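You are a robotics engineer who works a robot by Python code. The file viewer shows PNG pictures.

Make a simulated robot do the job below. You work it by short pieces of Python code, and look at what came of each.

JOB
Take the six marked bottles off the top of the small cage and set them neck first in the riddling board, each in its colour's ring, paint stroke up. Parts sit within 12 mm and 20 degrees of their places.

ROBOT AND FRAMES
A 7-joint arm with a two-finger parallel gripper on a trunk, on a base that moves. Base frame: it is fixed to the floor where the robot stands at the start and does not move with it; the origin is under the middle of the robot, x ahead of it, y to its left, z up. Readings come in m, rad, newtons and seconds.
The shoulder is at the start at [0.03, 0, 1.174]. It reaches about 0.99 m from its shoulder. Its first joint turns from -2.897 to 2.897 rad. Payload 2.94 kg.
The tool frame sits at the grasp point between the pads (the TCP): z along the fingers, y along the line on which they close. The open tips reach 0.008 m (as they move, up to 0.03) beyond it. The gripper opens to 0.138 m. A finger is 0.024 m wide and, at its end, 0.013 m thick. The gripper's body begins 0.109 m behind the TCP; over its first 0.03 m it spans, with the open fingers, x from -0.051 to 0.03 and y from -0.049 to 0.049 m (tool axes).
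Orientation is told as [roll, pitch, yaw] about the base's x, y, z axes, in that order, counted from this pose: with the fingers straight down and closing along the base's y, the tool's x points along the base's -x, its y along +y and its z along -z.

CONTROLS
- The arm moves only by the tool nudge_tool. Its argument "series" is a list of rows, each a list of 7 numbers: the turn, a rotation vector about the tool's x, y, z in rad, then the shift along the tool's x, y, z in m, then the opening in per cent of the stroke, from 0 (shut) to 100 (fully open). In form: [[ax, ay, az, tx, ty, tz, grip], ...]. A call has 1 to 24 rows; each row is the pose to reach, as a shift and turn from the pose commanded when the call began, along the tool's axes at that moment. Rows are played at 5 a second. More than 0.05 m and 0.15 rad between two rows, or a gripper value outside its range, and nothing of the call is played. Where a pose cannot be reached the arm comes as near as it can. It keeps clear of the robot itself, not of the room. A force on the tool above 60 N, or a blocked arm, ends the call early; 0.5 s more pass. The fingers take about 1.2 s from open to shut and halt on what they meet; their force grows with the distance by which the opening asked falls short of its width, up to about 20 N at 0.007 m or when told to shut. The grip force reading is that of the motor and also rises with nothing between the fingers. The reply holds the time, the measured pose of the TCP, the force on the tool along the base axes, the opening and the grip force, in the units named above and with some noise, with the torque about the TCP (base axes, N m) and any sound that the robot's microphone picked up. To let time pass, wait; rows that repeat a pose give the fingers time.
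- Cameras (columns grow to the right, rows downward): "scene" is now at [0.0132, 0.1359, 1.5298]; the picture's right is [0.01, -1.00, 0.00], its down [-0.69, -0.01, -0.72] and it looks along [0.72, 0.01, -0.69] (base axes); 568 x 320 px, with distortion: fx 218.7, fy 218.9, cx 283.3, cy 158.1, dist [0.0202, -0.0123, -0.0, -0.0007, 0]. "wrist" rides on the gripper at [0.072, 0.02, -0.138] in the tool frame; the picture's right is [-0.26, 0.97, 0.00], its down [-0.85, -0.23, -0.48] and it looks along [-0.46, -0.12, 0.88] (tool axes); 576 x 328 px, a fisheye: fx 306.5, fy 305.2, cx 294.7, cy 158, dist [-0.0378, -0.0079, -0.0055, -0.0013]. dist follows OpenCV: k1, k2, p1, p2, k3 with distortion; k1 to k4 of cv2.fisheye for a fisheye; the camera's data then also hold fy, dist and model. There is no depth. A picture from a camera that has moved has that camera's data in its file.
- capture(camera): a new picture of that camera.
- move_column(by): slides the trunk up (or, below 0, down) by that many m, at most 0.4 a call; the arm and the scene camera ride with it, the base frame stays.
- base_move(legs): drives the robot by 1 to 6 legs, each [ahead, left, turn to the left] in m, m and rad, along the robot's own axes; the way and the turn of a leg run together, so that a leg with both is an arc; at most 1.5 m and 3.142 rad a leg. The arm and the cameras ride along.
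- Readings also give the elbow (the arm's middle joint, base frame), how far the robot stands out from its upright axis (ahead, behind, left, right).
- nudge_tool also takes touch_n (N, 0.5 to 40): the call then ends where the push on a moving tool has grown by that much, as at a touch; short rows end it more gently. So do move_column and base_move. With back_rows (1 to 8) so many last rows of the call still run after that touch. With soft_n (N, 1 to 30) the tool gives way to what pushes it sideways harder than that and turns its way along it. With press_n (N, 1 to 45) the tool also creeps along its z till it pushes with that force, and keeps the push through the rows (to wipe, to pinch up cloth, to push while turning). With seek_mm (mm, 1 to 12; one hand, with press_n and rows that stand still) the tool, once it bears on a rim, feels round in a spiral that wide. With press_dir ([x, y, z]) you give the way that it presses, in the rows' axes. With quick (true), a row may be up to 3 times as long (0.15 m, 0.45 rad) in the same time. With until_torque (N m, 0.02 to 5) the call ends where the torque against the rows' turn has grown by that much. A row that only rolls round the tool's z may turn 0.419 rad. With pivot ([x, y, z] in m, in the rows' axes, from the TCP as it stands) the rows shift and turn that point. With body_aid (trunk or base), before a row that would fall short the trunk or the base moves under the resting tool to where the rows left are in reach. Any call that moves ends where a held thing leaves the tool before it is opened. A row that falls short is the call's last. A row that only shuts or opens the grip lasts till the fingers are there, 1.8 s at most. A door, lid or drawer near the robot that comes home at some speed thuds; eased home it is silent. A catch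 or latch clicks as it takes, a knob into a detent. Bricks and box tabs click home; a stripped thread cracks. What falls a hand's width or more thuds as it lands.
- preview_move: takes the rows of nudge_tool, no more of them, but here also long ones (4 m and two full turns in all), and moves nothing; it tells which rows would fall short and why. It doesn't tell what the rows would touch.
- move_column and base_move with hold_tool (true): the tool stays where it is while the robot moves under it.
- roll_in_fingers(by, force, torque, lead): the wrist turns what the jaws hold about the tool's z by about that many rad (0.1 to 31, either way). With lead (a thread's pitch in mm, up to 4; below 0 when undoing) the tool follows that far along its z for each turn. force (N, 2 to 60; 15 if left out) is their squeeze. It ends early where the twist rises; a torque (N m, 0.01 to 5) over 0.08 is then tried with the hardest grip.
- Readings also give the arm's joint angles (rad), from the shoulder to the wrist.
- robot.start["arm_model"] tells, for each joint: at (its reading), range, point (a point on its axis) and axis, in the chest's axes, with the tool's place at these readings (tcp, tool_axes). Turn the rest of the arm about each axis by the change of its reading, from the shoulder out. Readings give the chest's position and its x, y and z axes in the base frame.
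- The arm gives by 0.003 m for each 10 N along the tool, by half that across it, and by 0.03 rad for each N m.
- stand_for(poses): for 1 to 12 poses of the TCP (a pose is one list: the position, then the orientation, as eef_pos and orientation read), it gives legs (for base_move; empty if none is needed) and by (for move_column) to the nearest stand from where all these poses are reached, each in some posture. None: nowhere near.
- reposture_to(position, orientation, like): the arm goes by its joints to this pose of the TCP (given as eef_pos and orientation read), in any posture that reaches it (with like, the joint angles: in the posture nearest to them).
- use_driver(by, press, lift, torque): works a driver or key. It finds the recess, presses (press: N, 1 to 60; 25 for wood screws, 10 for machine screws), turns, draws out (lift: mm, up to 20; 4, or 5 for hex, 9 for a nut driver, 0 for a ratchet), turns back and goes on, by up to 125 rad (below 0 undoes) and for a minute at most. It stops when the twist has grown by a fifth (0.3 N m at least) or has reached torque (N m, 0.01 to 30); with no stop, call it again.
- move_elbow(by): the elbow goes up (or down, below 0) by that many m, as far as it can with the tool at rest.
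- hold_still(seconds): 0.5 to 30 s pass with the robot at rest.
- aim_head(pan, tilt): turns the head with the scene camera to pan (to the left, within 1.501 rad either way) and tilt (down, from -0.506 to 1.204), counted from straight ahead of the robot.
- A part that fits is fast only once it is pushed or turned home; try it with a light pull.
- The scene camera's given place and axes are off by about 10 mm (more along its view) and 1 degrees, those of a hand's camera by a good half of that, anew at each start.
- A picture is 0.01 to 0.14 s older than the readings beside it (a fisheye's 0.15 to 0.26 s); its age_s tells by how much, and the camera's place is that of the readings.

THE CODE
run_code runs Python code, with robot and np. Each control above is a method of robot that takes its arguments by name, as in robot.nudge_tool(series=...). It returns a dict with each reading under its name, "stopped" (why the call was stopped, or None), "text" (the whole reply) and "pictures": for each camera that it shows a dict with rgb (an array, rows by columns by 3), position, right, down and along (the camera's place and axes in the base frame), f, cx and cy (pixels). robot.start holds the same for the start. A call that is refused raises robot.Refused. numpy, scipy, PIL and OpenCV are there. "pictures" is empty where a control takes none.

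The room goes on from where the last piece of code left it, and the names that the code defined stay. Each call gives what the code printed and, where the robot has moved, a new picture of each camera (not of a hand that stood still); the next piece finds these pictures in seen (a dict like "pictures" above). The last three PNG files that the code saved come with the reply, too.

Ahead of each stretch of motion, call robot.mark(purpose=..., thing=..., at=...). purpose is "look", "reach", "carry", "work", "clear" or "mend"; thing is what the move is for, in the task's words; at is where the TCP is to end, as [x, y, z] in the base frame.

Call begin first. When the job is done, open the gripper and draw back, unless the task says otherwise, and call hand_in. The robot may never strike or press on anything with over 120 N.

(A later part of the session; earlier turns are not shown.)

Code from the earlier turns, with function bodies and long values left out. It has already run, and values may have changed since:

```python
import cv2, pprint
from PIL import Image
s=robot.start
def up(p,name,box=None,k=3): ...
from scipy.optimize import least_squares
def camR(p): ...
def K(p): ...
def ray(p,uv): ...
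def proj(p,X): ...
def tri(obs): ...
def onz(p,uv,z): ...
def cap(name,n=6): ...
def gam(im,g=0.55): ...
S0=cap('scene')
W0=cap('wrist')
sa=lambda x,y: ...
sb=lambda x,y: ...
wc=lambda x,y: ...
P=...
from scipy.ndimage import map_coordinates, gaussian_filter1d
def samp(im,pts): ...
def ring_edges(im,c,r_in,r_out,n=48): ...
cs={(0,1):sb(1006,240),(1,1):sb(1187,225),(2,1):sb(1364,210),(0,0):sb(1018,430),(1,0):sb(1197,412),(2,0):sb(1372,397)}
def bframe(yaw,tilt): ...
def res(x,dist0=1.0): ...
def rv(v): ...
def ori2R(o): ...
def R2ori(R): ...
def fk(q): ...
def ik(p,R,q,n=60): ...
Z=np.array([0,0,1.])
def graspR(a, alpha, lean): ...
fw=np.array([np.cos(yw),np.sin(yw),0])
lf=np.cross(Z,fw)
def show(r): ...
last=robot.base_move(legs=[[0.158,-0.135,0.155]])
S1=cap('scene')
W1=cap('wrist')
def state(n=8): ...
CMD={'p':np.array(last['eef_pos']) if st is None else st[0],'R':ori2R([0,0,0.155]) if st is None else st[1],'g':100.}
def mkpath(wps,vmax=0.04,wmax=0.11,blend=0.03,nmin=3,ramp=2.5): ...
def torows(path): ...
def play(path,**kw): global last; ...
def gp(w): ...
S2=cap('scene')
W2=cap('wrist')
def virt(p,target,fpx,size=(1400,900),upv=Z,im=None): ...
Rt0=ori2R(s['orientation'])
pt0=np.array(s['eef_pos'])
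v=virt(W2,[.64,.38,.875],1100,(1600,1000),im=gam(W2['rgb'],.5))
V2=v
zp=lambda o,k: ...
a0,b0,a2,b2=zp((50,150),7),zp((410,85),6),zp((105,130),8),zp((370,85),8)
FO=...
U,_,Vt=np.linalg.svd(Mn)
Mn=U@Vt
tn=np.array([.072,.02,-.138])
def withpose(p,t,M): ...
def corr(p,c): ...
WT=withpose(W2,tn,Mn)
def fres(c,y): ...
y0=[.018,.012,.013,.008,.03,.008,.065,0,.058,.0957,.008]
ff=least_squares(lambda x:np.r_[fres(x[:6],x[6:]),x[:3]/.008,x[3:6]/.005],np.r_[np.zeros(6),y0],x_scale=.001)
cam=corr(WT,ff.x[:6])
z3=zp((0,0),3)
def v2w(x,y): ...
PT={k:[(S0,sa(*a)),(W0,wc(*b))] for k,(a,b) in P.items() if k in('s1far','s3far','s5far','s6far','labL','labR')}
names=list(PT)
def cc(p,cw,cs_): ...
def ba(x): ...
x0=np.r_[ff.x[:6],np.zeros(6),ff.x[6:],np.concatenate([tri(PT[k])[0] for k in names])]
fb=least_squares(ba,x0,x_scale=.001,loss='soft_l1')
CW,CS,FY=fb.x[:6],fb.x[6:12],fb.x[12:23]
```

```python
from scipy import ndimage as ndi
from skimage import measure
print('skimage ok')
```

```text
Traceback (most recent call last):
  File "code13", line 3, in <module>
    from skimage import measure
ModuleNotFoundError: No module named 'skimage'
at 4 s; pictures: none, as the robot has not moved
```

```python
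def shiftcam(p,b):
    Rz=rv([0,0,b[2]]);return withpose(p,Rz@p['position']+[b[0],b[1],0],Rz@camR(p))
c8=zp((50,150),8)
def gres(c2,y):
    dz,hw,px,p1y,p1z,p2y,p2z,my,mz,w1,z0=y;w=.1378/2
    Rt=camR(W0)@Mn.T;pt=W0['position']-Rt@tn
    X=np.array([[px,-(w+p2y),z0-p2z],[px,-(w+p1y),z0-p1z],[px,w+p1y,z0-p1z],[hw,w,z0],[-hw,w,z0]])@Rt.T+pt
    return ((proj(corr(S0,c2),X)-[c8(1260,603),c8(1302,700),c8(548,692),c8(690,768),c8(738,680)])/.6).ravel()
for sig in(1e-4,.01):
    def ba2(x):
        cw,c2,y=x[:6],x[6:12],x[12:23];b=x[23:26];X=x[26:].reshape(-1,3);o=[]
        cams={id(p):cc(shiftcam(p,b) if (p is S0 or p is W0) else p,cw,c2) for p in(S0,W0,S1,W1,S2,W2)}
        for k,Xk in zip(names,X):
            for p,uv in PT[k]: o.append((proj(cams[id(p)],Xk)-uv)/.5)
        return np.r_[np.concatenate(o),gres(c2,y),fres(cw,y),cw[:3]/.008,cw[3:]/[.004,.004,.008],c2[:3]/.015,c2[3:]/[.008,.008,.015],b/sig]
    g=least_squares(ba2,np.r_[fb.x[:23],0,0,0,fb.x[23:]],x_scale=.001)
    print(sig,g.cost,g.x[:6],g.x[6:12],g.x[12:23],g.x[23:26],sep='\n');print(np.round(g.fun[:92]*.5,1))
    for k,X in zip(names,g.x[26:].reshape(-1,3)):print(k,X,round(X@fw,4),round(X@lf,4))
for p in(S1,S2,W1,W2):print(p['position'],p['right'],p['along'])
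```

```text
0.0001
47.308046407934526
[ 0.0054  0.0142 -0.0007 -0.0037 -0.0013  0.0143]
[ 0.0073  0.0106 -0.0006 -0.0038  0.007  -0.0073]
[0.0157 0.0115 0.0122 0.014  0.0348 0.0148 0.0753 0.002  0.0721 0.0956 0.0096]
[ 0.  0. -0.]
[-0.3  0.2  0.1  0.3  0.  -0.7 -0.2  0.3 -0.1 -0.1 -0.2  0.2 -0.2  0.6  0.2 -1.   0.1  0.2  0.7 -0.2 -0.2  0.4  0.1  1.3 -0.  -1.3  0.2  0.2  0.5 -0.1 -0.2
  0.9 -0.2  1.3 -0.2 -1.1  0.4  0.2  0.1 -0.4 -0.3  0.1  0.3  0.5 -0.3 -0.8  0.4 -0.6  0.2 -0.1  0.1  0.8  0.3 -1.1  0.6 -0.6 -0.  -0.   0.   0.  -0.2  0.3
  0.2 -0.1 -0.   0.1 -0.2  0.2  0.2 -0.2 -0.   0.  -0.5  0.4  0.3 -0.4 -0.2 -0.1  0.1  0.4 -0.3  0.   0.3  0.7 -0.3 -0.2 -0.5 -0.5 -0.1  0.1 -0.3 -0.2]
s1far [0.5867 0.5258 0.875 ] 0.6618 0.4276
s3far [0.6114 0.3339 0.8862] 0.6561 0.2341
s5far [0.6378 0.1536 0.8837] 0.6539 0.052
s6far [0.6516 0.0718 0.8565] 0.6548 -0.031
labL [0.5038 0.3403 0.8136] 0.5508 0.2573
labR [0.523  0.2102 0.8125] 0.5494 0.1258
LL [ 0.7365 -0.2356  0.8545] 0.6906 -0.3479
UL [ 0.8359 -0.2327  0.9322] 0.7893 -0.3606
UM [ 0.8579 -0.3607  0.9301] 0.7909 -0.4905
UR [ 0.8832 -0.4913  0.9247] 0.7955 -0.6234
0.01
39.111735156466175
[ 0.0106  0.0135 -0.0014 -0.0036 -0.      0.0134]
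[ 0.0016  0.0075 -0.0004 -0.0043  0.005  -0.0034]
[0.0157 0.0114 0.0122 0.0138 0.0353 0.0144 0.076  0.0017 0.0727 0.0958 0.0089]
[ 0.004  -0.0014 -0.0005]
[-0.4  0.4 -0.1  0.1  0.  -0.3 -0.1  0.2 -0.  -0.2 -0.4  0.4  0.   0.2  0.5 -0.6 -0.2  0.3  0.7 -0.4 -0.1  0.6  0.1  0.9  0.3 -1.  -0.   0.2  0.7 -0.3 -0.1
  1.1 -0.3  0.9  0.2 -0.8  0.2  0.2  0.3 -0.6 -0.4  0.3 -0.   0.2 -0.2 -0.4  0.2 -0.8  0.1  0.1 -0.3  0.4  0.4 -0.7  0.5 -0.8  0.1  0.1 -0.1 -0.1 -0.2  0.3
  0.1 -0.3 -0.1 -0.  -0.1  0.2  0.  -0.3 -0.1 -0.1 -0.2  0.4  0.1 -0.3 -0.1  0.   0.   0.4 -0.1  0.1  0.2  0.6 -0.2 -0.2 -0.4 -0.6  0.  -0.  -0.3 -0.3]
s1far [0.5792 0.5204 0.8826] 0.6534 0.4233
s3far [0.6062 0.3333 0.8905] 0.6509 0.2344
s5far [0.6339 0.1549 0.8863] 0.6503 0.0538
s6far [0.6474 0.0739 0.8594] 0.651 -0.0283
labL [0.498  0.3388 0.822 ] 0.5448 0.2568
labR [0.5177 0.211  0.8194] 0.5444 0.1274
LL [ 0.7301 -0.2288  0.858 ] 0.6853 -0.3402
UL [ 0.8295 -0.226   0.9338] 0.7839 -0.353
UM [ 0.851  -0.3522  0.9318] 0.7854 -0.481
UR [ 0.8718 -0.4785  0.9288] 0.7862 -0.6089
[0.1615 0.0118 1.5298] [ 0.1648 -0.9863 -0.0007] [ 0.7115  0.1194 -0.6925]
[0.1605 0.0125 1.5298] [ 0.1649 -0.9863 -0.0001] [ 0.712   0.1191 -0.692 ]
[0.2424 0.2605 1.2702] [0.1101 0.9939 0.0002] [ 0.4719 -0.052  -0.8801]
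[0.3674 0.3399 1.1345] [0.0748 0.9889 0.128 ] [ 0.8427  0.006  -0.5382]
at 4 s; pictures: none, as the robot has not moved
```

```python
from scipy.interpolate import CubicSpline
import time
COL={1:'R',2:'B',3:'Y',4:'B',5:'R',6:'Y'};RC={(0,0):'B',(1,0):'Y',(2,0):'R',(0,1):'Y',(1,1):'R',(2,1):'B'}
def chan(im,c):
    R,Gc,B=[im[...,i].astype(float) for i in range(3)]
    return {'R':lambda:R-Gc,'B':lambda:B-R,'Y':lambda:(R+Gc)/2-B,'D':lambda:255-B}[c]()
KN=np.array([0.,.03,.055,.08,.105,.13,.155,.18,.205])  # from the stroke's far end
PAR=dict(cw=g.x[:6].copy(),cs=g.x[6:12].copy(),fy=g.x[12:23].copy(),b=np.zeros(3),
 cage=np.array([np.radians(8.2),.851,.235+.0055+.009,.1025,.043,.0105]),s=np.full(6,.648),roll=np.radians([-27,62,-8,-68,25,65]),
 prof=np.array([.0,.002,.009,.018,.025,.028,.029]),board=np.array([np.radians(8.2),np.radians(40),.735,-.228,.856,.121,.121,.0288,.0537]))
def frame(Pm):
    y=Pm['cage'][0];a=np.array([np.cos(y),np.sin(y),0]);return a,np.cross(Z,a)
def bpose(Pm,i):
    a,l=frame(Pm);c=Pm['cage'];return a*Pm['s'][i-1]+l*(c[2]+c[3]*(3-i))+Z*c[1],a,Pm['roll'][i-1]
def profile(Pm): return CubicSpline(KN,Pm['cage'][4]-np.r_[0,0,Pm['prof']],bc_type=((1,0),(2,0)))
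def alu(a):
    l=np.cross(Z,a);l/=np.linalg.norm(l);return l,np.cross(a,l)
def stroke_pts(Pm,pose,part):
    o,a,ro=pose;l,u=alu(a);R=Pm['cage'][4]+.0005;h=Pm['cage'][5]/R
    if part==0: ss=np.linspace(-.06,-.005,8);th=np.full(8,ro+h)
    elif part==1: ss=np.zeros(4);th=ro+np.linspace(.6*h,-.6*h,4)
    else: ss=np.linspace(-.005,-.06,8);th=np.full(8,ro-h)
    N=np.cos(th)[:,None]*u+np.sin(th)[:,None]*l
    X=o+ss[:,None]*a+R*N
    th2=th+(-.02,0,.02)[part];Xi=o+(ss-(.001 if part==1 else 0))[:,None]*a+R*(np.cos(th2)[:,None]*u+np.sin(th2)[:,None]*l)
    return X,Xi,N
SS=np.arange(-.05,.2,.006)
def sil_pts(Pm,pose,C,side,sp=None,SS=SS):
    o,a,_=pose;sp=sp or profile(Pm);r=sp(np.maximum(SS,0));dr=sp(np.maximum(SS,0),1)
    sc=(C-o)@a;e=C-o-sc*a;rc=np.linalg.norm(e);e/=rc;e2=np.cross(a,e)
    ct=np.clip((r-dr*(SS-sc))/rc,-1,1);N=ct[:,None]*e+side*np.sqrt(1-ct**2)[:,None]*e2
    X=o+SS[:,None]*a+r[:,None]*N;n=N-dr[:,None]*a
    return X,X-.001*n,None
AR=np.linspace(0,2*np.pi,24,endpoint=False)
def hole(Pm,h):
    b=Pm['board'];r,u,n=bframe(b[0],b[1]);return b[2:5]+r*b[5]*h[0]+u*b[6]*h[1],r,u,n
def ring_pts(Pm,h,k):
    C,r,u,n=hole(Pm,h);D=np.cos(AR)[:,None]*r+np.sin(AR)[:,None]*u;R=Pm['board'][7+k]
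    return C+R*D,C+(R+(.001,-.001)[k])*D,None
def curve(Pm,key,C,sp=None):
    if key[0]=='st':return stroke_pts(Pm,bpose(Pm,key[1]),key[2])
    if key[0]=='si':return sil_pts(Pm,bpose(Pm,key[1]),C,key[2],sp)
    return ring_pts(Pm,key[1],key[2])
def fixcam(Pm,p): return cc(shiftcam(p,Pm['b']) if (p is S0 or p is W0) else p,Pm['cw'],Pm['cs'])
def find_edges(p,cam,X,Xi,N,c,rng,kind):
    uv=proj(cam,X);ui=proj(cam,Xi)
    tg=(np.roll(uv,-1,0)-np.roll(uv,1,0)) if kind=='ri' else np.gradient(uv,axis=0)
    n=np.c_[-tg[:,1],tg[:,0]];n/=np.linalg.norm(n,axis=1)[:,None]+1e-12;n*=np.sign(((uv-ui)*n).sum(1))[:,None]
    if ('ch',c) not in p: p['ch',c]=chan(p['rgb'],c)
    im=p['ch',c];ts=np.arange(-rng-2,rng+2.01,.25);Q=uv[:,None]+ts[None,:,None]*n[:,None]
    V=map_coordinates(im,[Q[...,1],Q[...,0]],order=1,mode='nearest');Gd=gaussian_filter1d(V,2.5,order=1,axis=1)
    k=np.argmin(Gd[:,8:-8],1)+8;ar=np.arange(len(k));vi=V[ar,k-7];vo=V[ar,k+7]
    g0,g1,g2=Gd[ar,k-1],Gd[ar,k],Gd[ar,k+1];off=ts[k]+.25*np.clip(.5*(g0-g2)/(g0-2*g1+g2+1e-9),-1,1)
    ok=(k>8)&(k<len(ts)-9)&(uv[:,0]>3)&(uv[:,1]>3)&(uv[:,0]<im.shape[1]-4)&(uv[:,1]<im.shape[0]-4)
    if kind=='si': ok&=(vi>222)&(vo<170)
    elif kind=='st':
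        d=cam['position']-X;ok&=(vi>80)&(vo<40)&((d*N).sum(1)/np.linalg.norm(d,axis=1)>.12)
    else: ok&=(vi>105)&(vo<85)&(vi-vo>55)
    return ok,uv+off[:,None]*n,n
def measure(Pm,views,rng):
    out=[]
    for p,keys in views:
        cam=fixcam(Pm,p);L=[]
        for key in keys:
            X,Xi,N=curve(Pm,key,cam['position']);c={'st':lambda:COL[key[1]],'si':lambda:'D','ri':lambda:RC[key[1]]}[key[0]]()
            ok,m,n=find_edges(p,cam,X,Xi,N,c,rng*(1.6 if p['model']=='fisheye' else 1),key[0])
            if ok.sum()>=2:L.append((key,ok,m[ok],n[ok]))
        if L: out.append((p,L))
    return out
def allkeys(bs,hs): return [('st',i,k) for i in bs for k in range(3)]+[('si',i,k) for i in bs for k in(-1,1)]+[('ri',h,k) for h in hs for k in(0,1)]
def eres(Pm,ms,split=False):
    o=[];sp=profile(Pm)
    for p,L in ms:
        cam=fixcam(Pm,p);X=np.concatenate([curve(Pm,k,cam['position'],sp)[0][ok] for k,ok,m,n in L])
        o.append(((proj(cam,X)-np.concatenate([l[2] for l in L]))*np.concatenate([l[3] for l in L])).sum(1))
    return o if split else np.concatenate(o)
def rob(r,c=.4): return np.sign(r)*c*np.sqrt(np.log1p((r/c)**2))
def fit(Pm,views,free,rngs=(3,2,1.5)):
    Pm={k:v.copy() for k,v in Pm.items()};sz=np.cumsum([len(Pm[k]) for k in free])[:-1]
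    def un(x): return {**Pm,**dict(zip(free,np.split(x,sz)))}
    for rng in rngs:
        ms=measure(Pm,views,rng)
        def F(x):
            Q=un(x);cw,c2=Q['cw'],Q['cs']
            return np.r_[rob(eres(Q,ms))/.4,gres(c2,Q['fy']),fres(cw,Q['fy']),cw[:3]/.008,cw[3:]/[.004,.004,.008],c2[:3]/.015,c2[3:]/[.008,.008,.015],Q['b']/.004,np.diff(Q['prof'],2)/.01]
        r=least_squares(F,np.concatenate([Pm[k] for k in free]),x_scale=.001,max_nfev=8);Pm=un(r.x)
        print(rng,round(r.cost),[(len(e),round(float(np.median(abs(e))),2)) for e in eres(Pm,ms,True)])
    return Pm,ms
VIEWS=[(p,allkeys(range(1,7),RC)) for p in(S0,W0,S1,W1,S2,W2)]
t=time.time();PAR1,ms=fit(PAR,VIEWS,list(PAR));print(time.time()-t)
def pp(Pm):
    for k,v in Pm.items():print(k,np.degrees(v) if k=='roll' else v)
    print('yaw',np.degrees(Pm['cage'][0]),np.degrees(Pm['board'][:2]))
pp(PAR1)
def overlay(Pm,p,keys,name,k=3,extra=()):
    im=cv2.resize(gam(p['rgb'],.6),None,fx=k,fy=k,interpolation=cv2.INTER_CUBIC);cam=fixcam(Pm,p)
    for X in [curve(Pm,key,cam['position'])[0] for key in keys]+list(extra):
        for u in np.atleast_2d(proj(cam,X)): cv2.circle(im,tuple(np.clip(np.round((u+.5)*k-.5),-1e4,1e4).astype(int).tolist()),2,(255,0,255),-1)
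    Image.fromarray(im).save(name)
overlay(PAR1,W2,VIEWS[0][1],'a.png')
```

```text
3 452 [(378, 0.1), (102, 0.54), (271, 0.13), (187, 0.35), (270, 0.11), (196, 0.29)]
2 262 [(367, 0.1), (81, 0.35), (283, 0.12), (162, 0.26), (267, 0.12), (225, 0.19)]
1.5 255 [(375, 0.09), (89, 0.33), (278, 0.12), (165, 0.3), (270, 0.12), (238, 0.19)]
23.775803089141846
cw [ 0.0102  0.0162 -0.0025 -0.0038 -0.0002  0.0132]
cs [-0.0056 -0.0037 -0.0072  0.0031 -0.0006 -0.0028]
fy [0.0161 0.0115 0.0112 0.0156 0.0333 0.0162 0.0749 0.0021 0.0729 0.0953 0.009 ]
b [ 0.0035 -0.0003 -0.0045]
cage [0.155  0.8462 0.2452 0.1032 0.0444 0.0108]
s [0.6901 0.6513 0.6505 0.6431 0.6486 0.6479]
roll [    -36.3775 1359676.091      -10.9014     -61.2076      24.443       68.7062]
prof [-0.0014  0.0077  0.0135  0.0226  0.0269  0.0301  0.0289]
board [ 0.1511  0.7023  0.7462 -0.2328  0.8422  0.1234  0.1236  0.0296  0.0544]
yaw 8.883149723839049 [ 8.66   40.2362]
at 4 s; pictures: a.png
```

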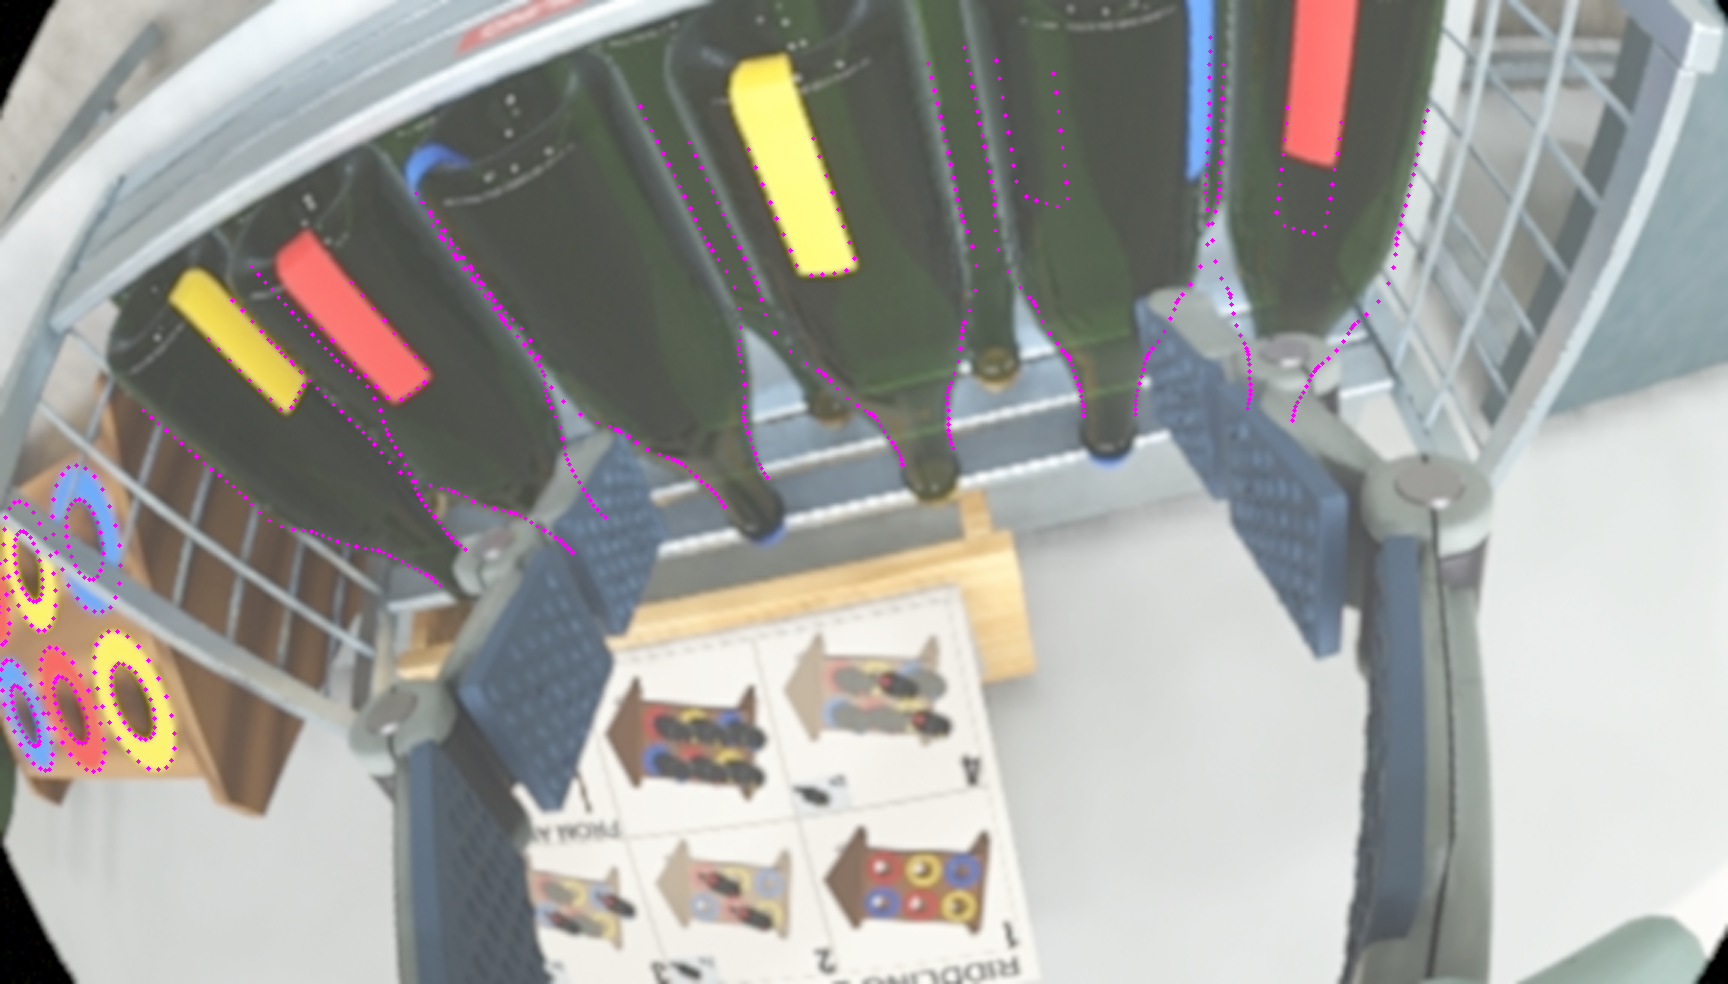

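```python
for i,p in enumerate((S0,W0,S1,W1,S2,W2)): p['id']='v%d'%i
def fixcam(Pm,p):
    q=cc(shiftcam(p,Pm['b']) if (p is S0 or p is W0) else p,Pm['cw'],Pm['cs'])
    return corr(q,Pm[p['id']]) if p.get('id') in Pm else q
def fit(Pm,views,free,rngs=(3,2,1.5),nf=6):
    Pm={k:v.copy() for k,v in Pm.items()};sz=np.cumsum([len(Pm[k]) for k in free])[:-1];P0=dict(Pm)
    def un(x): return {**Pm,**dict(zip(free,np.split(x,sz)))}
    for rng in rngs:
        ms=measure(Pm,views,rng)
        def F(x):
            Q=un(x);cw,c2=Q['cw'],Q['cs']
            return np.r_[rob(eres(Q,ms))/.5,gres(c2,Q['fy'])*.6,fres(cw,Q['fy'])*1.5,cw[:3]/.008,cw[3:]/[.004,.004,.008],c2[:3]/.015,c2[3:]/[.008,.008,.015],Q['b']/.002,np.diff(Q['prof'],2)/.01,
              (Q['s']-P0['s'])/.005,(Q['roll']-P0['roll'])/.1,np.concatenate([Q[k]/[.0015,.0015,.0015,.0008,.0008,.0008] for k in Q if k[0]=='v'])]
        r=least_squares(F,np.concatenate([Pm[k] for k in free]),x_scale=.001,max_nfev=nf);Pm=un(r.x)
        print(rng,round(r.cost),[(len(e),round(float(np.median(abs(e))),2)) for e in eres(Pm,ms,True)])
    return Pm,ms
PAR=dict(PAR1);PAR['s']=np.array([.654,.651,.6505,.645,.6486,.648]);PAR['roll']=np.radians([-34,62,-11,-61,24.4,68.7]);PAR['b']=np.zeros(3)
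for i in range(6):PAR['v%d'%i]=np.zeros(6)
t=time.time();PAR,ms=fit(PAR,VIEWS,list(PAR),(3,1.5));print(time.time()-t);pp(PAR)
overlay(PAR,W2,VIEWS[0][1],'a.png');overlay(PAR,W1,VIEWS[0][1],'b.png')
```

```text
3 159 [(392, 0.11), (111, 0.14), (267, 0.1), (187, 0.15), (264, 0.09), (254, 0.17)]
1.5 131 [(382, 0.09), (123, 0.11), (262, 0.1), (188, 0.15), (271, 0.09), (262, 0.16)]
20.821247816085815
cw [ 0.0031  0.0109  0.0002 -0.0032 -0.0008  0.0126]
cs [ 0.0052  0.0056  0.0002 -0.0008  0.0047 -0.0078]
fy [0.0156 0.0115 0.0126 0.0138 0.0353 0.0148 0.0757 0.0023 0.0721 0.0956 0.008 ]
b [ 0.0019 -0.0019  0.0005]
cage [0.1463 0.8474 0.2486 0.1039 0.0443 0.0109]
s [0.6507 0.651  0.6501 0.648  0.6496 0.6493]
roll [-37.5768  46.0764 -10.7469 -61.9923  25.0268  69.3774]
prof [-0.0012  0.0053  0.0109  0.0183  0.025   0.0289  0.0301]
board [ 0.1418  0.6957  0.747  -0.2393  0.8447  0.1243  0.1245  0.0298  0.0548]
v0 [-0.0007  0.      0.0007  0.0001  0.     -0.0004]
v1 [-0.0005  0.001  -0.0012 -0.0001  0.0005  0.0004]
v2 [ 0.0008  0.0009 -0.0003  0.0004 -0.0002  0.0004]
v3 [ 0.0018 -0.0008  0.0022  0.0011 -0.0016 -0.0006]
v4 [ 0.0007  0.0007 -0.0006  0.0004 -0.0002  0.0005]
v5 [-0.0006 -0.     -0.0022 -0.0002  0.0005 -0.0001]
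yaw 8.383741122023212 [ 8.122  39.8599]
at 4 s; pictures: a.png, b.png
```

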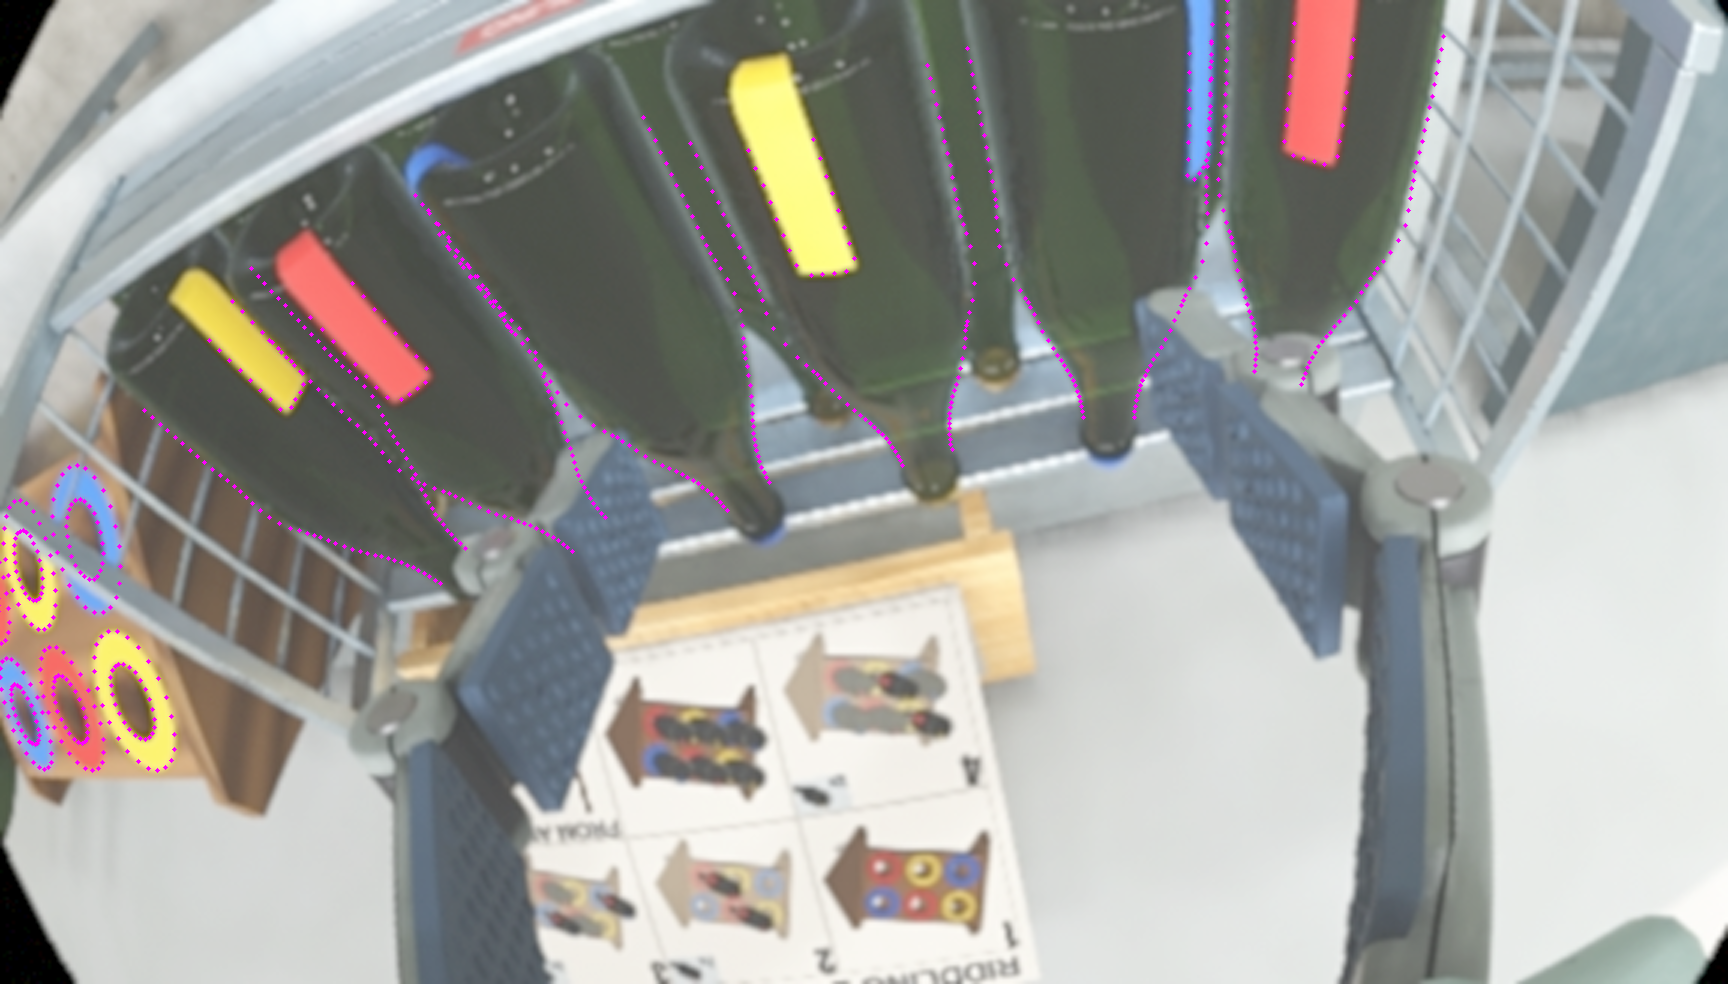

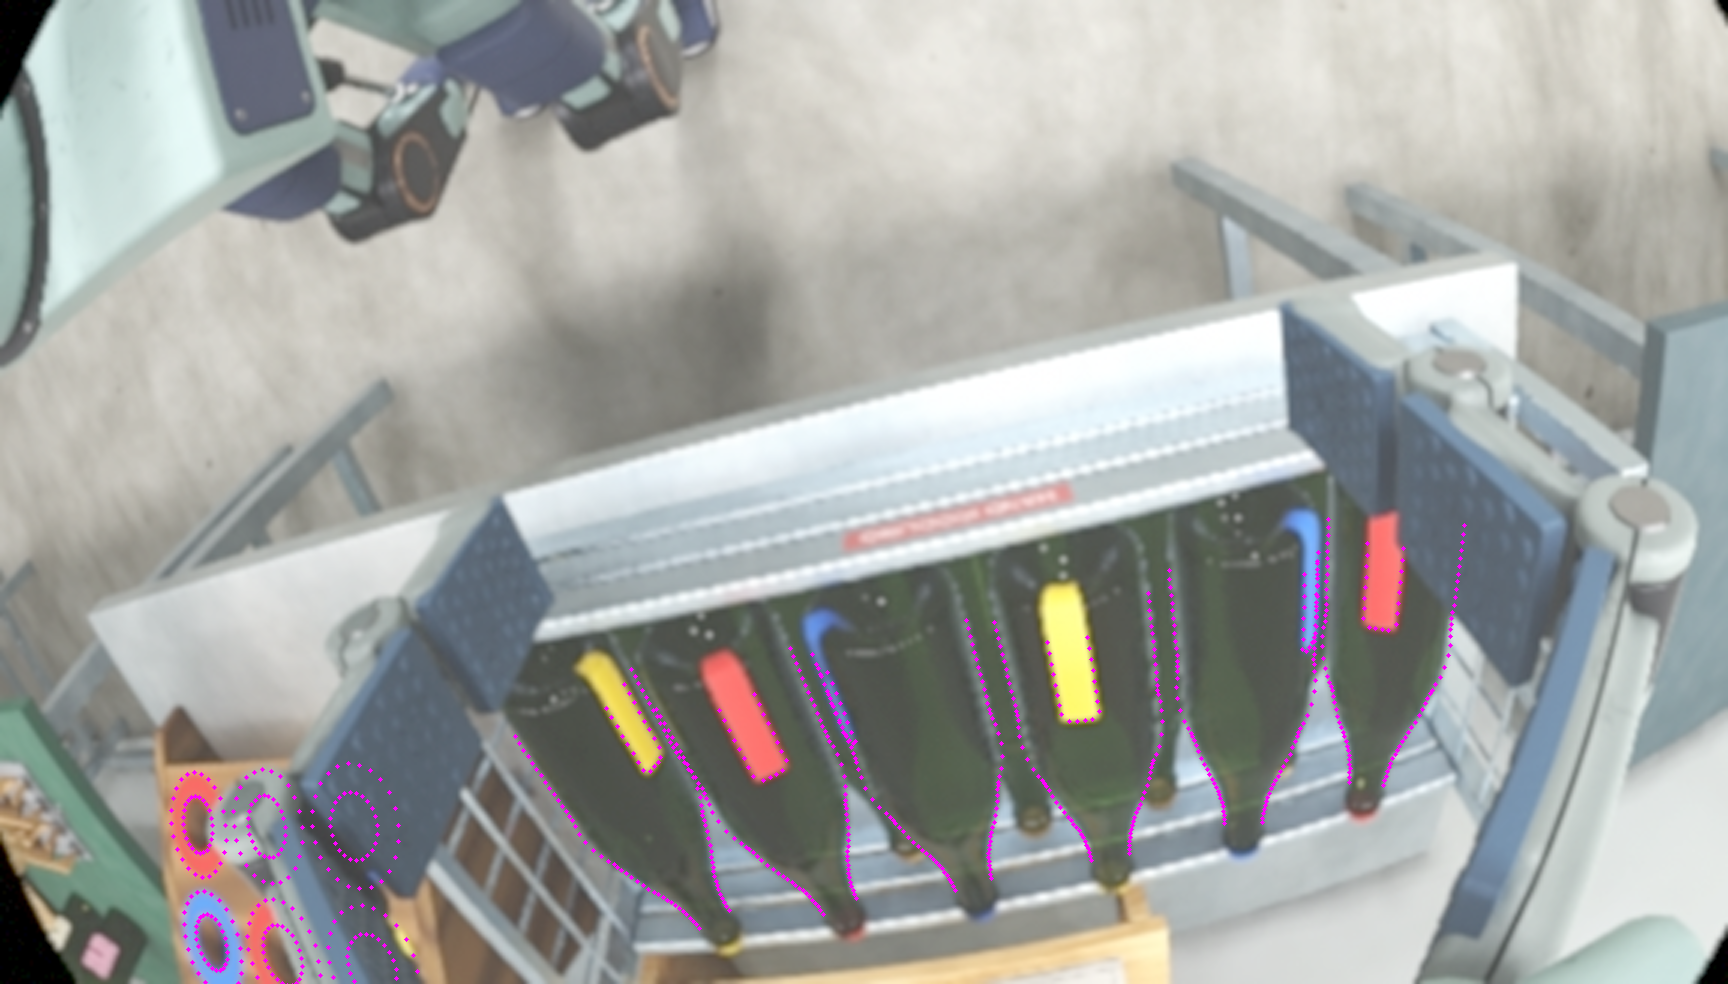

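```python
fw,lf=frame(PAR)
def T3(obs):
    X,e=tri([(fixcam(PAR,p),uv) for p,uv in obs]);return np.array([X@fw,X@lf,X[2]]),np.abs(e).max()
print('post FR',T3([(S0,sa(1478,355)),(S1,z3(1007,624)),(W0,a0(612,1097))]))
print('post BR',T3([(S0,sb(706,158)),(S1,z3(970,414))]))
print('post FL',T3([(S2,z3(303,610)),(W2,z3(1700,48))]))
print('rail',T3([(S0,sa(1412,508)),(W0,wc(32,608)),(S1,z3(978,674))]))
print('s3near',T3([(S0,sa(596,522)),(W0,wc(882,480)),(W1,z3(1061,584)),(W2,z3(764,58))]))
print('s5near',T3([(S0,sa(982,488)),(W0,wc(425,601)),(W1,z3(719,651)),(W2,z3(300,234))]))
print('foot',T3([(S0,sb(905,636)),(S1,z3(1043,661))]))
print('board top L',T3([(S1,z3(1054,396)),(W2,z3(252,813))]))
print('board top R',T3([(S2,z3(1348,399)),(S0,sb(1425,52))]))
sp=profile(PAR);ss=np.arange(-.085,.225,.001);rr=sp(np.clip(ss,0,.205));print('CoM',(ss*rr**2).sum()/(rr**2).sum(),(ss*rr).sum()/rr.sum())
def place_R(h,alpha,lean): return graspR(hole(PAR,h)[3],alpha,lean)
sh=np.array(last['chest position'])+.03*fw
plan=[(1,8,60,(2,0)),(2,8,60,(0,0)),(3,7,60,(1,0)),(6,-5,65,(0,1)),(4,4,65,(2,1)),(5,8,50,(1,1))]
poses=[]
for i,lp,al,h in plan:
    o,a,ro=bpose(PAR,i);R=graspR(a,al,lp);p=o+.03*a-R[:,2]*.013;C,_,_,n=hole(PAR,h);R2=place_R(h,al,lp-np.degrees(ro));p2=C-n*.085-R2[:,2]*.013
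    print(i,round(lp-np.degrees(ro)),np.linalg.norm(p-R[:,2]*.272-sh).round(3),np.linalg.norm(p2-R2[:,2]*.272-sh).round(3))
    poses+=[[*p,*R2ori(R)],[*p2,*R2ori(R2)]]
print(robot.stand_for(poses=[[float(v) for v in p] for p in poses])['text'])
```

```text
post FR (array([ 0.5443, -0.1709,  0.9478]), np.float64(1.3))
post BR (array([ 0.905 , -0.1762,  0.942 ]), np.float64(0.3))
post FL (array([0.5548, 0.573 , 0.9426]), np.float64(0.1))
rail (array([ 0.5475, -0.1574,  0.8387]), np.float64(0.9))
s3near (array([0.566 , 0.2426, 0.8729]), np.float64(0.8))
s5near (array([0.5624, 0.0575, 0.8726]), np.float64(1.2))
foot (array([ 0.6413, -0.2732,  0.7202]), np.float64(0.1))
board top L (array([ 0.8726, -0.277 ,  1.0008]), np.float64(0.1))
board top R (array([ 0.8681, -0.6628,  1.0052]), np.float64(0.0))
CoM 0.023084416193050333 0.040465329549949275
1 46 0.736 0.537
2 -38 0.648 0.591
3 18 0.562 0.559
6 -74 0.391 0.666
4 66 0.494 0.557
5 -17 0.4 0.665
legs: [[0.075, 0.075, 0.0]]
by: 0.0
at 4 s; pictures: scene, wrist
```

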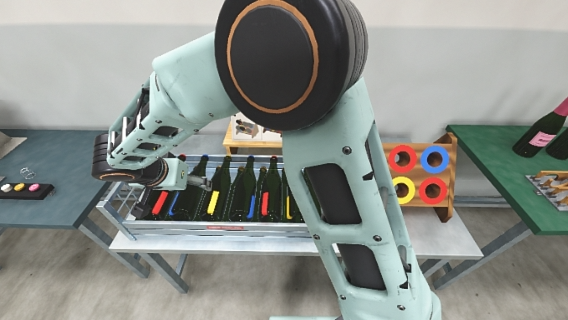

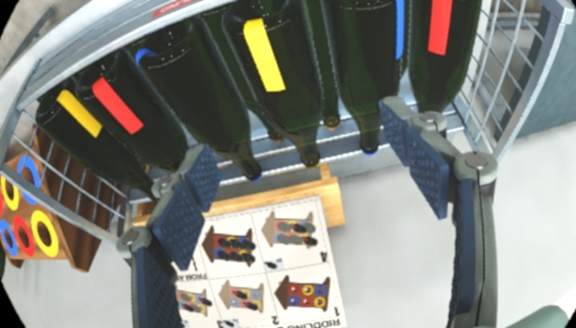

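```python
print('table edge fw',onz(fixcam(PAR,S2),z3(800,757),.72)@fw,'base fw',np.array(last['chest position'])@fw)
def tipz(w): return .03-(.067-np.sqrt(.067**2-(w/2+.0148-.034)**2))
def grasp_pose(Pm,i,al,lp,sg=.03,d=.012):
    o,a,ro=bpose(Pm,i);R=graspR(a,al,lp);return o+sg*a-R[:,2]*(tipz(.088)-d),R
fl=lambda v:[round(float(x),4) for x in v]
pg,Rg=grasp_pose(PAR,1,60,8);pre=pg-Rg[:,2]*.06
robot.mark(purpose='reach',thing='red marked bottle',at=fl(pg))
last=robot.base_move(legs=[[0.045,0.05,0.0]]);show(last)
CMD.update(p=np.array(last['eef_pos']),R=ori2R(last['orientation']))
path=mkpath([(pg-Rg[:,2]*.15,Rg,gp(.090)),(pre,Rg,gp(.090))])
pv=robot.preview_move(series=torows(path+[(pg,Rg,gp(.09))]))['text'];print(pv)
NV=[6]
def snap(name):
    p=cap(name);p['id']='v%d'%NV[0];NV[0]+=1;p['cmd']=(CMD['p'].copy(),CMD['R'].copy());p['tcp']=(np.array(last['eef_pos']),ori2R(last['orientation']));return p
if pv.startswith('every'):
    play(path);W3=snap('wrist');S3=snap('scene')
    overlay(PAR,W3,VIEWS[0][1],'a.png');overlay(PAR,S3,VIEWS[0][1],'b.png')
```

```text
table edge fw 0.5024152796053266 base fw 0.1490333176773372
{'stopped': None, 'time_s': 5.2, 'eef_pos': [0.5355, 0.397, 1.051], 'orientation': [0.0, -0.519, 0.157], 'ft_force': [0.4, 0.0, -0.3], 'torque': [-0.01, 0.0, 0.03], 'grip_width': 0.0957, 'grip_force': 0.2, 'joint angles': [-0.648, 0.478, 0.508, 1.845, -0.974, 0.859, 1.738], 'elbow': [0.3527, 0.0876, 1.481], 'chest position': [0.2051, -0.0677, 1.1744]}
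every row is in reach
{'stopped': None, 'time_s': 7.5, 'eef_pos': [0.5696, 0.5551, 0.91], 'orientation': [-0.157, -0.518, 0.227], 'ft_force': [1.1, -0.3, 0.2], 'torque': [0.0, 0.02, -0.01], 'grip_width': 0.0917, 'grip_force': 0.0, 'joint angles': [-0.927, 1.18, 0.417, 0.967, -1.042, 1.14, 1.564], 'elbow': [0.3857, 0.2479, 1.2808], 'chest position': [0.2052, -0.0676, 1.174]}
extra {"joints allow a turn about the tool's z of": [1.571, -4.538]}
err mm [ 0.3  0.9 -0.2] deg [0.19 0.04 0.14]
at 7 s; pictures: scene, wrist, a.png, b.png
```

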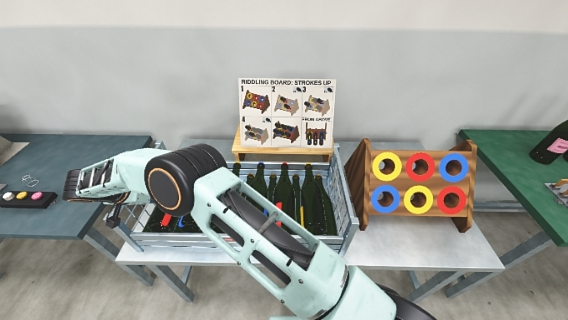

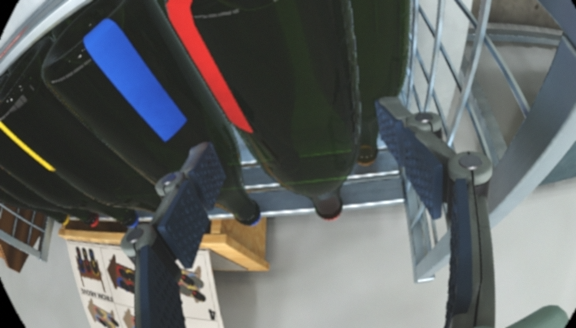

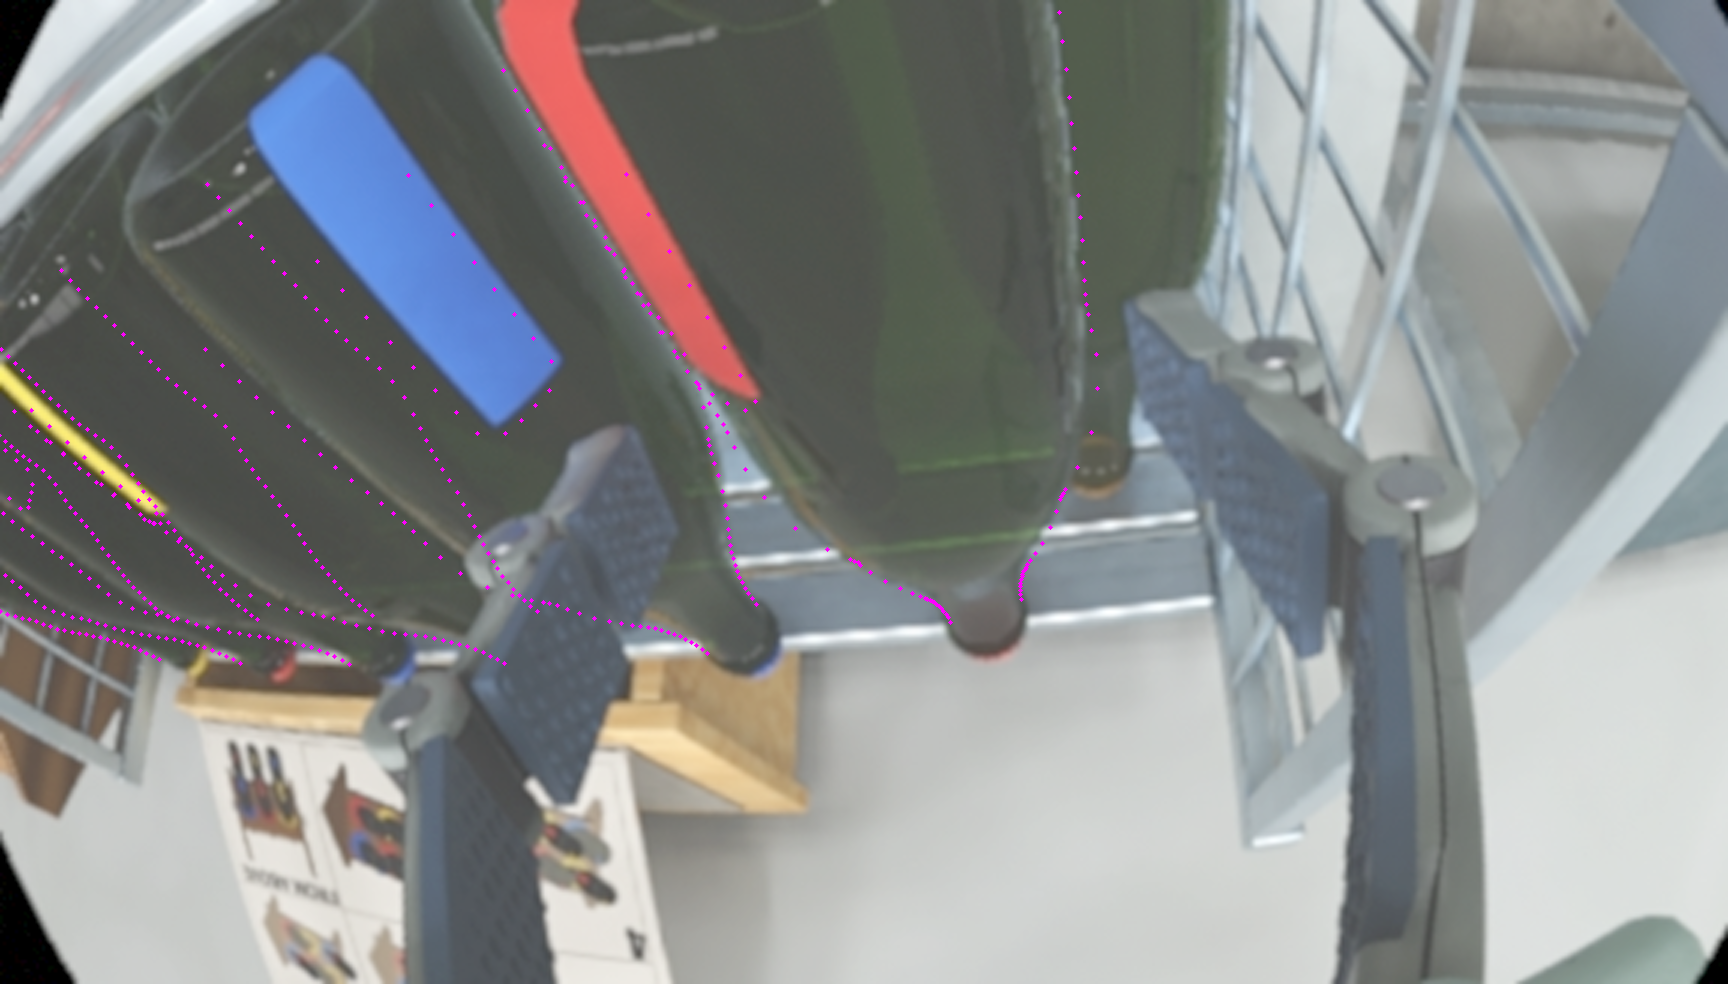

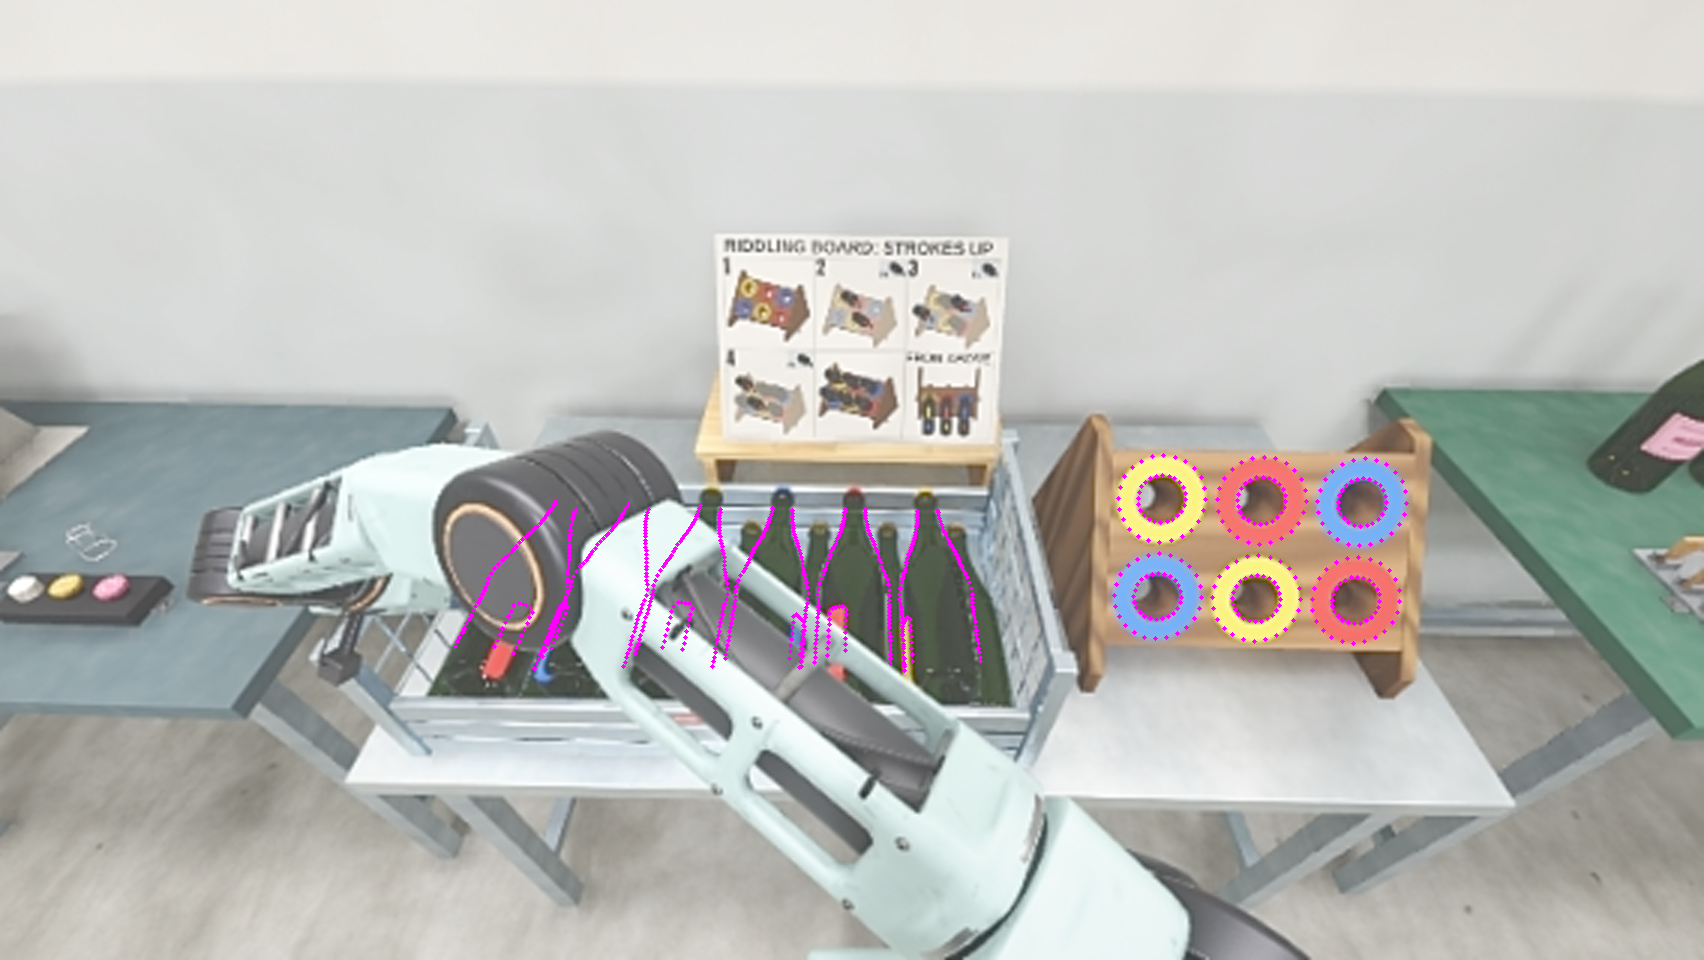

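```python
def measure(Pm,views,rng):
    out=[]
    for p,keys in views:
        cam=fixcam(Pm,p);L=[]
        for key in keys:
            X,Xi,N=curve(Pm,key,cam['position']);c={'st':lambda:COL[key[1]],'si':lambda:'D','ri':lambda:RC[key[1]]}[key[0]]()
            r=(rng if (p.get('near') and key[0]!='si') else min(rng,2))*(1.6 if p['model']=='fisheye' else 1)
            ok,m,n=find_edges(p,cam,X,Xi,N,c,r,key[0])
            if ok.sum()>=2:L.append((key,ok,m[ok],n[ok]))
        if L: out.append((p,L))
    return out
W3['near']=True
VIEWS+=[(W3,allkeys([1,2,3],[])),(S3,allkeys([4,5,6],RC))]
PAR[W3['id']]=np.zeros(6);PAR[S3['id']]=np.zeros(6)
_rob=rob
def rob(r,c=3.): return _rob(r,c)
PARb,ms=fit(PAR,VIEWS,list(PAR),(6,))
rob=_rob
PARb,ms=fit(PARb,VIEWS,list(PAR),(2,));pp(PARb)
overlay(PARb,W3,allkeys([1,2,3],[]),'a.png')
```

```text
6 285 [(384, 0.1), (125, 0.18), (264, 0.11), (189, 0.2), (266, 0.09), (261, 0.17), (41, 0.29), (318, 0.12)]
2 169 [(384, 0.09), (126, 0.13), (274, 0.1), (188, 0.18), (275, 0.09), (263, 0.17), (44, 0.13), (318, 0.11)]
cw [ 0.0058  0.0086 -0.     -0.0029 -0.0005  0.0126]
cs [ 0.0016  0.0079 -0.0004 -0.0007  0.0027 -0.0093]
fy [0.0157 0.0115 0.0124 0.0139 0.0352 0.0148 0.0757 0.0021 0.0723 0.0957 0.0081]
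b [ 0.0013 -0.0012  0.0002]
cage [0.1438 0.8443 0.2497 0.1041 0.0448 0.0109]
s [0.6497 0.65   0.6499 0.6487 0.6495 0.6487]
roll [-37.1343  45.7789 -10.8643 -62.2853  23.9147  67.3802]
prof [-0.0021  0.0054  0.0112  0.0188  0.0255  0.0292  0.0298]
board [ 0.1421  0.6992  0.7475 -0.2429  0.8423  0.1252  0.1252  0.0301  0.0551]
v0 [-0.0005  0.0001  0.0005 -0.0002  0.0001 -0.0005]
v1 [-0.0007  0.0004 -0.0013 -0.0002  0.0006  0.0004]
v2 [ 0.0005  0.0009 -0.      0.0004 -0.0002  0.0004]
v3 [ 0.0021 -0.0012  0.0025  0.0011 -0.0018 -0.0006]
v4 [ 0.0004  0.0006 -0.0002  0.0005 -0.0001  0.0004]
v5 [ 0.     -0.     -0.0028 -0.0007 -0.0004  0.0005]
v6 [-0.0005  0.     -0.0006  0.0006  0.0012 -0.0006]
v7 [ 0.0003  0.0004 -0.0006  0.0004 -0.0001  0.0002]
yaw 8.241479369601842 [ 8.1391 40.0594]
at 7 s; pictures: a.png
```

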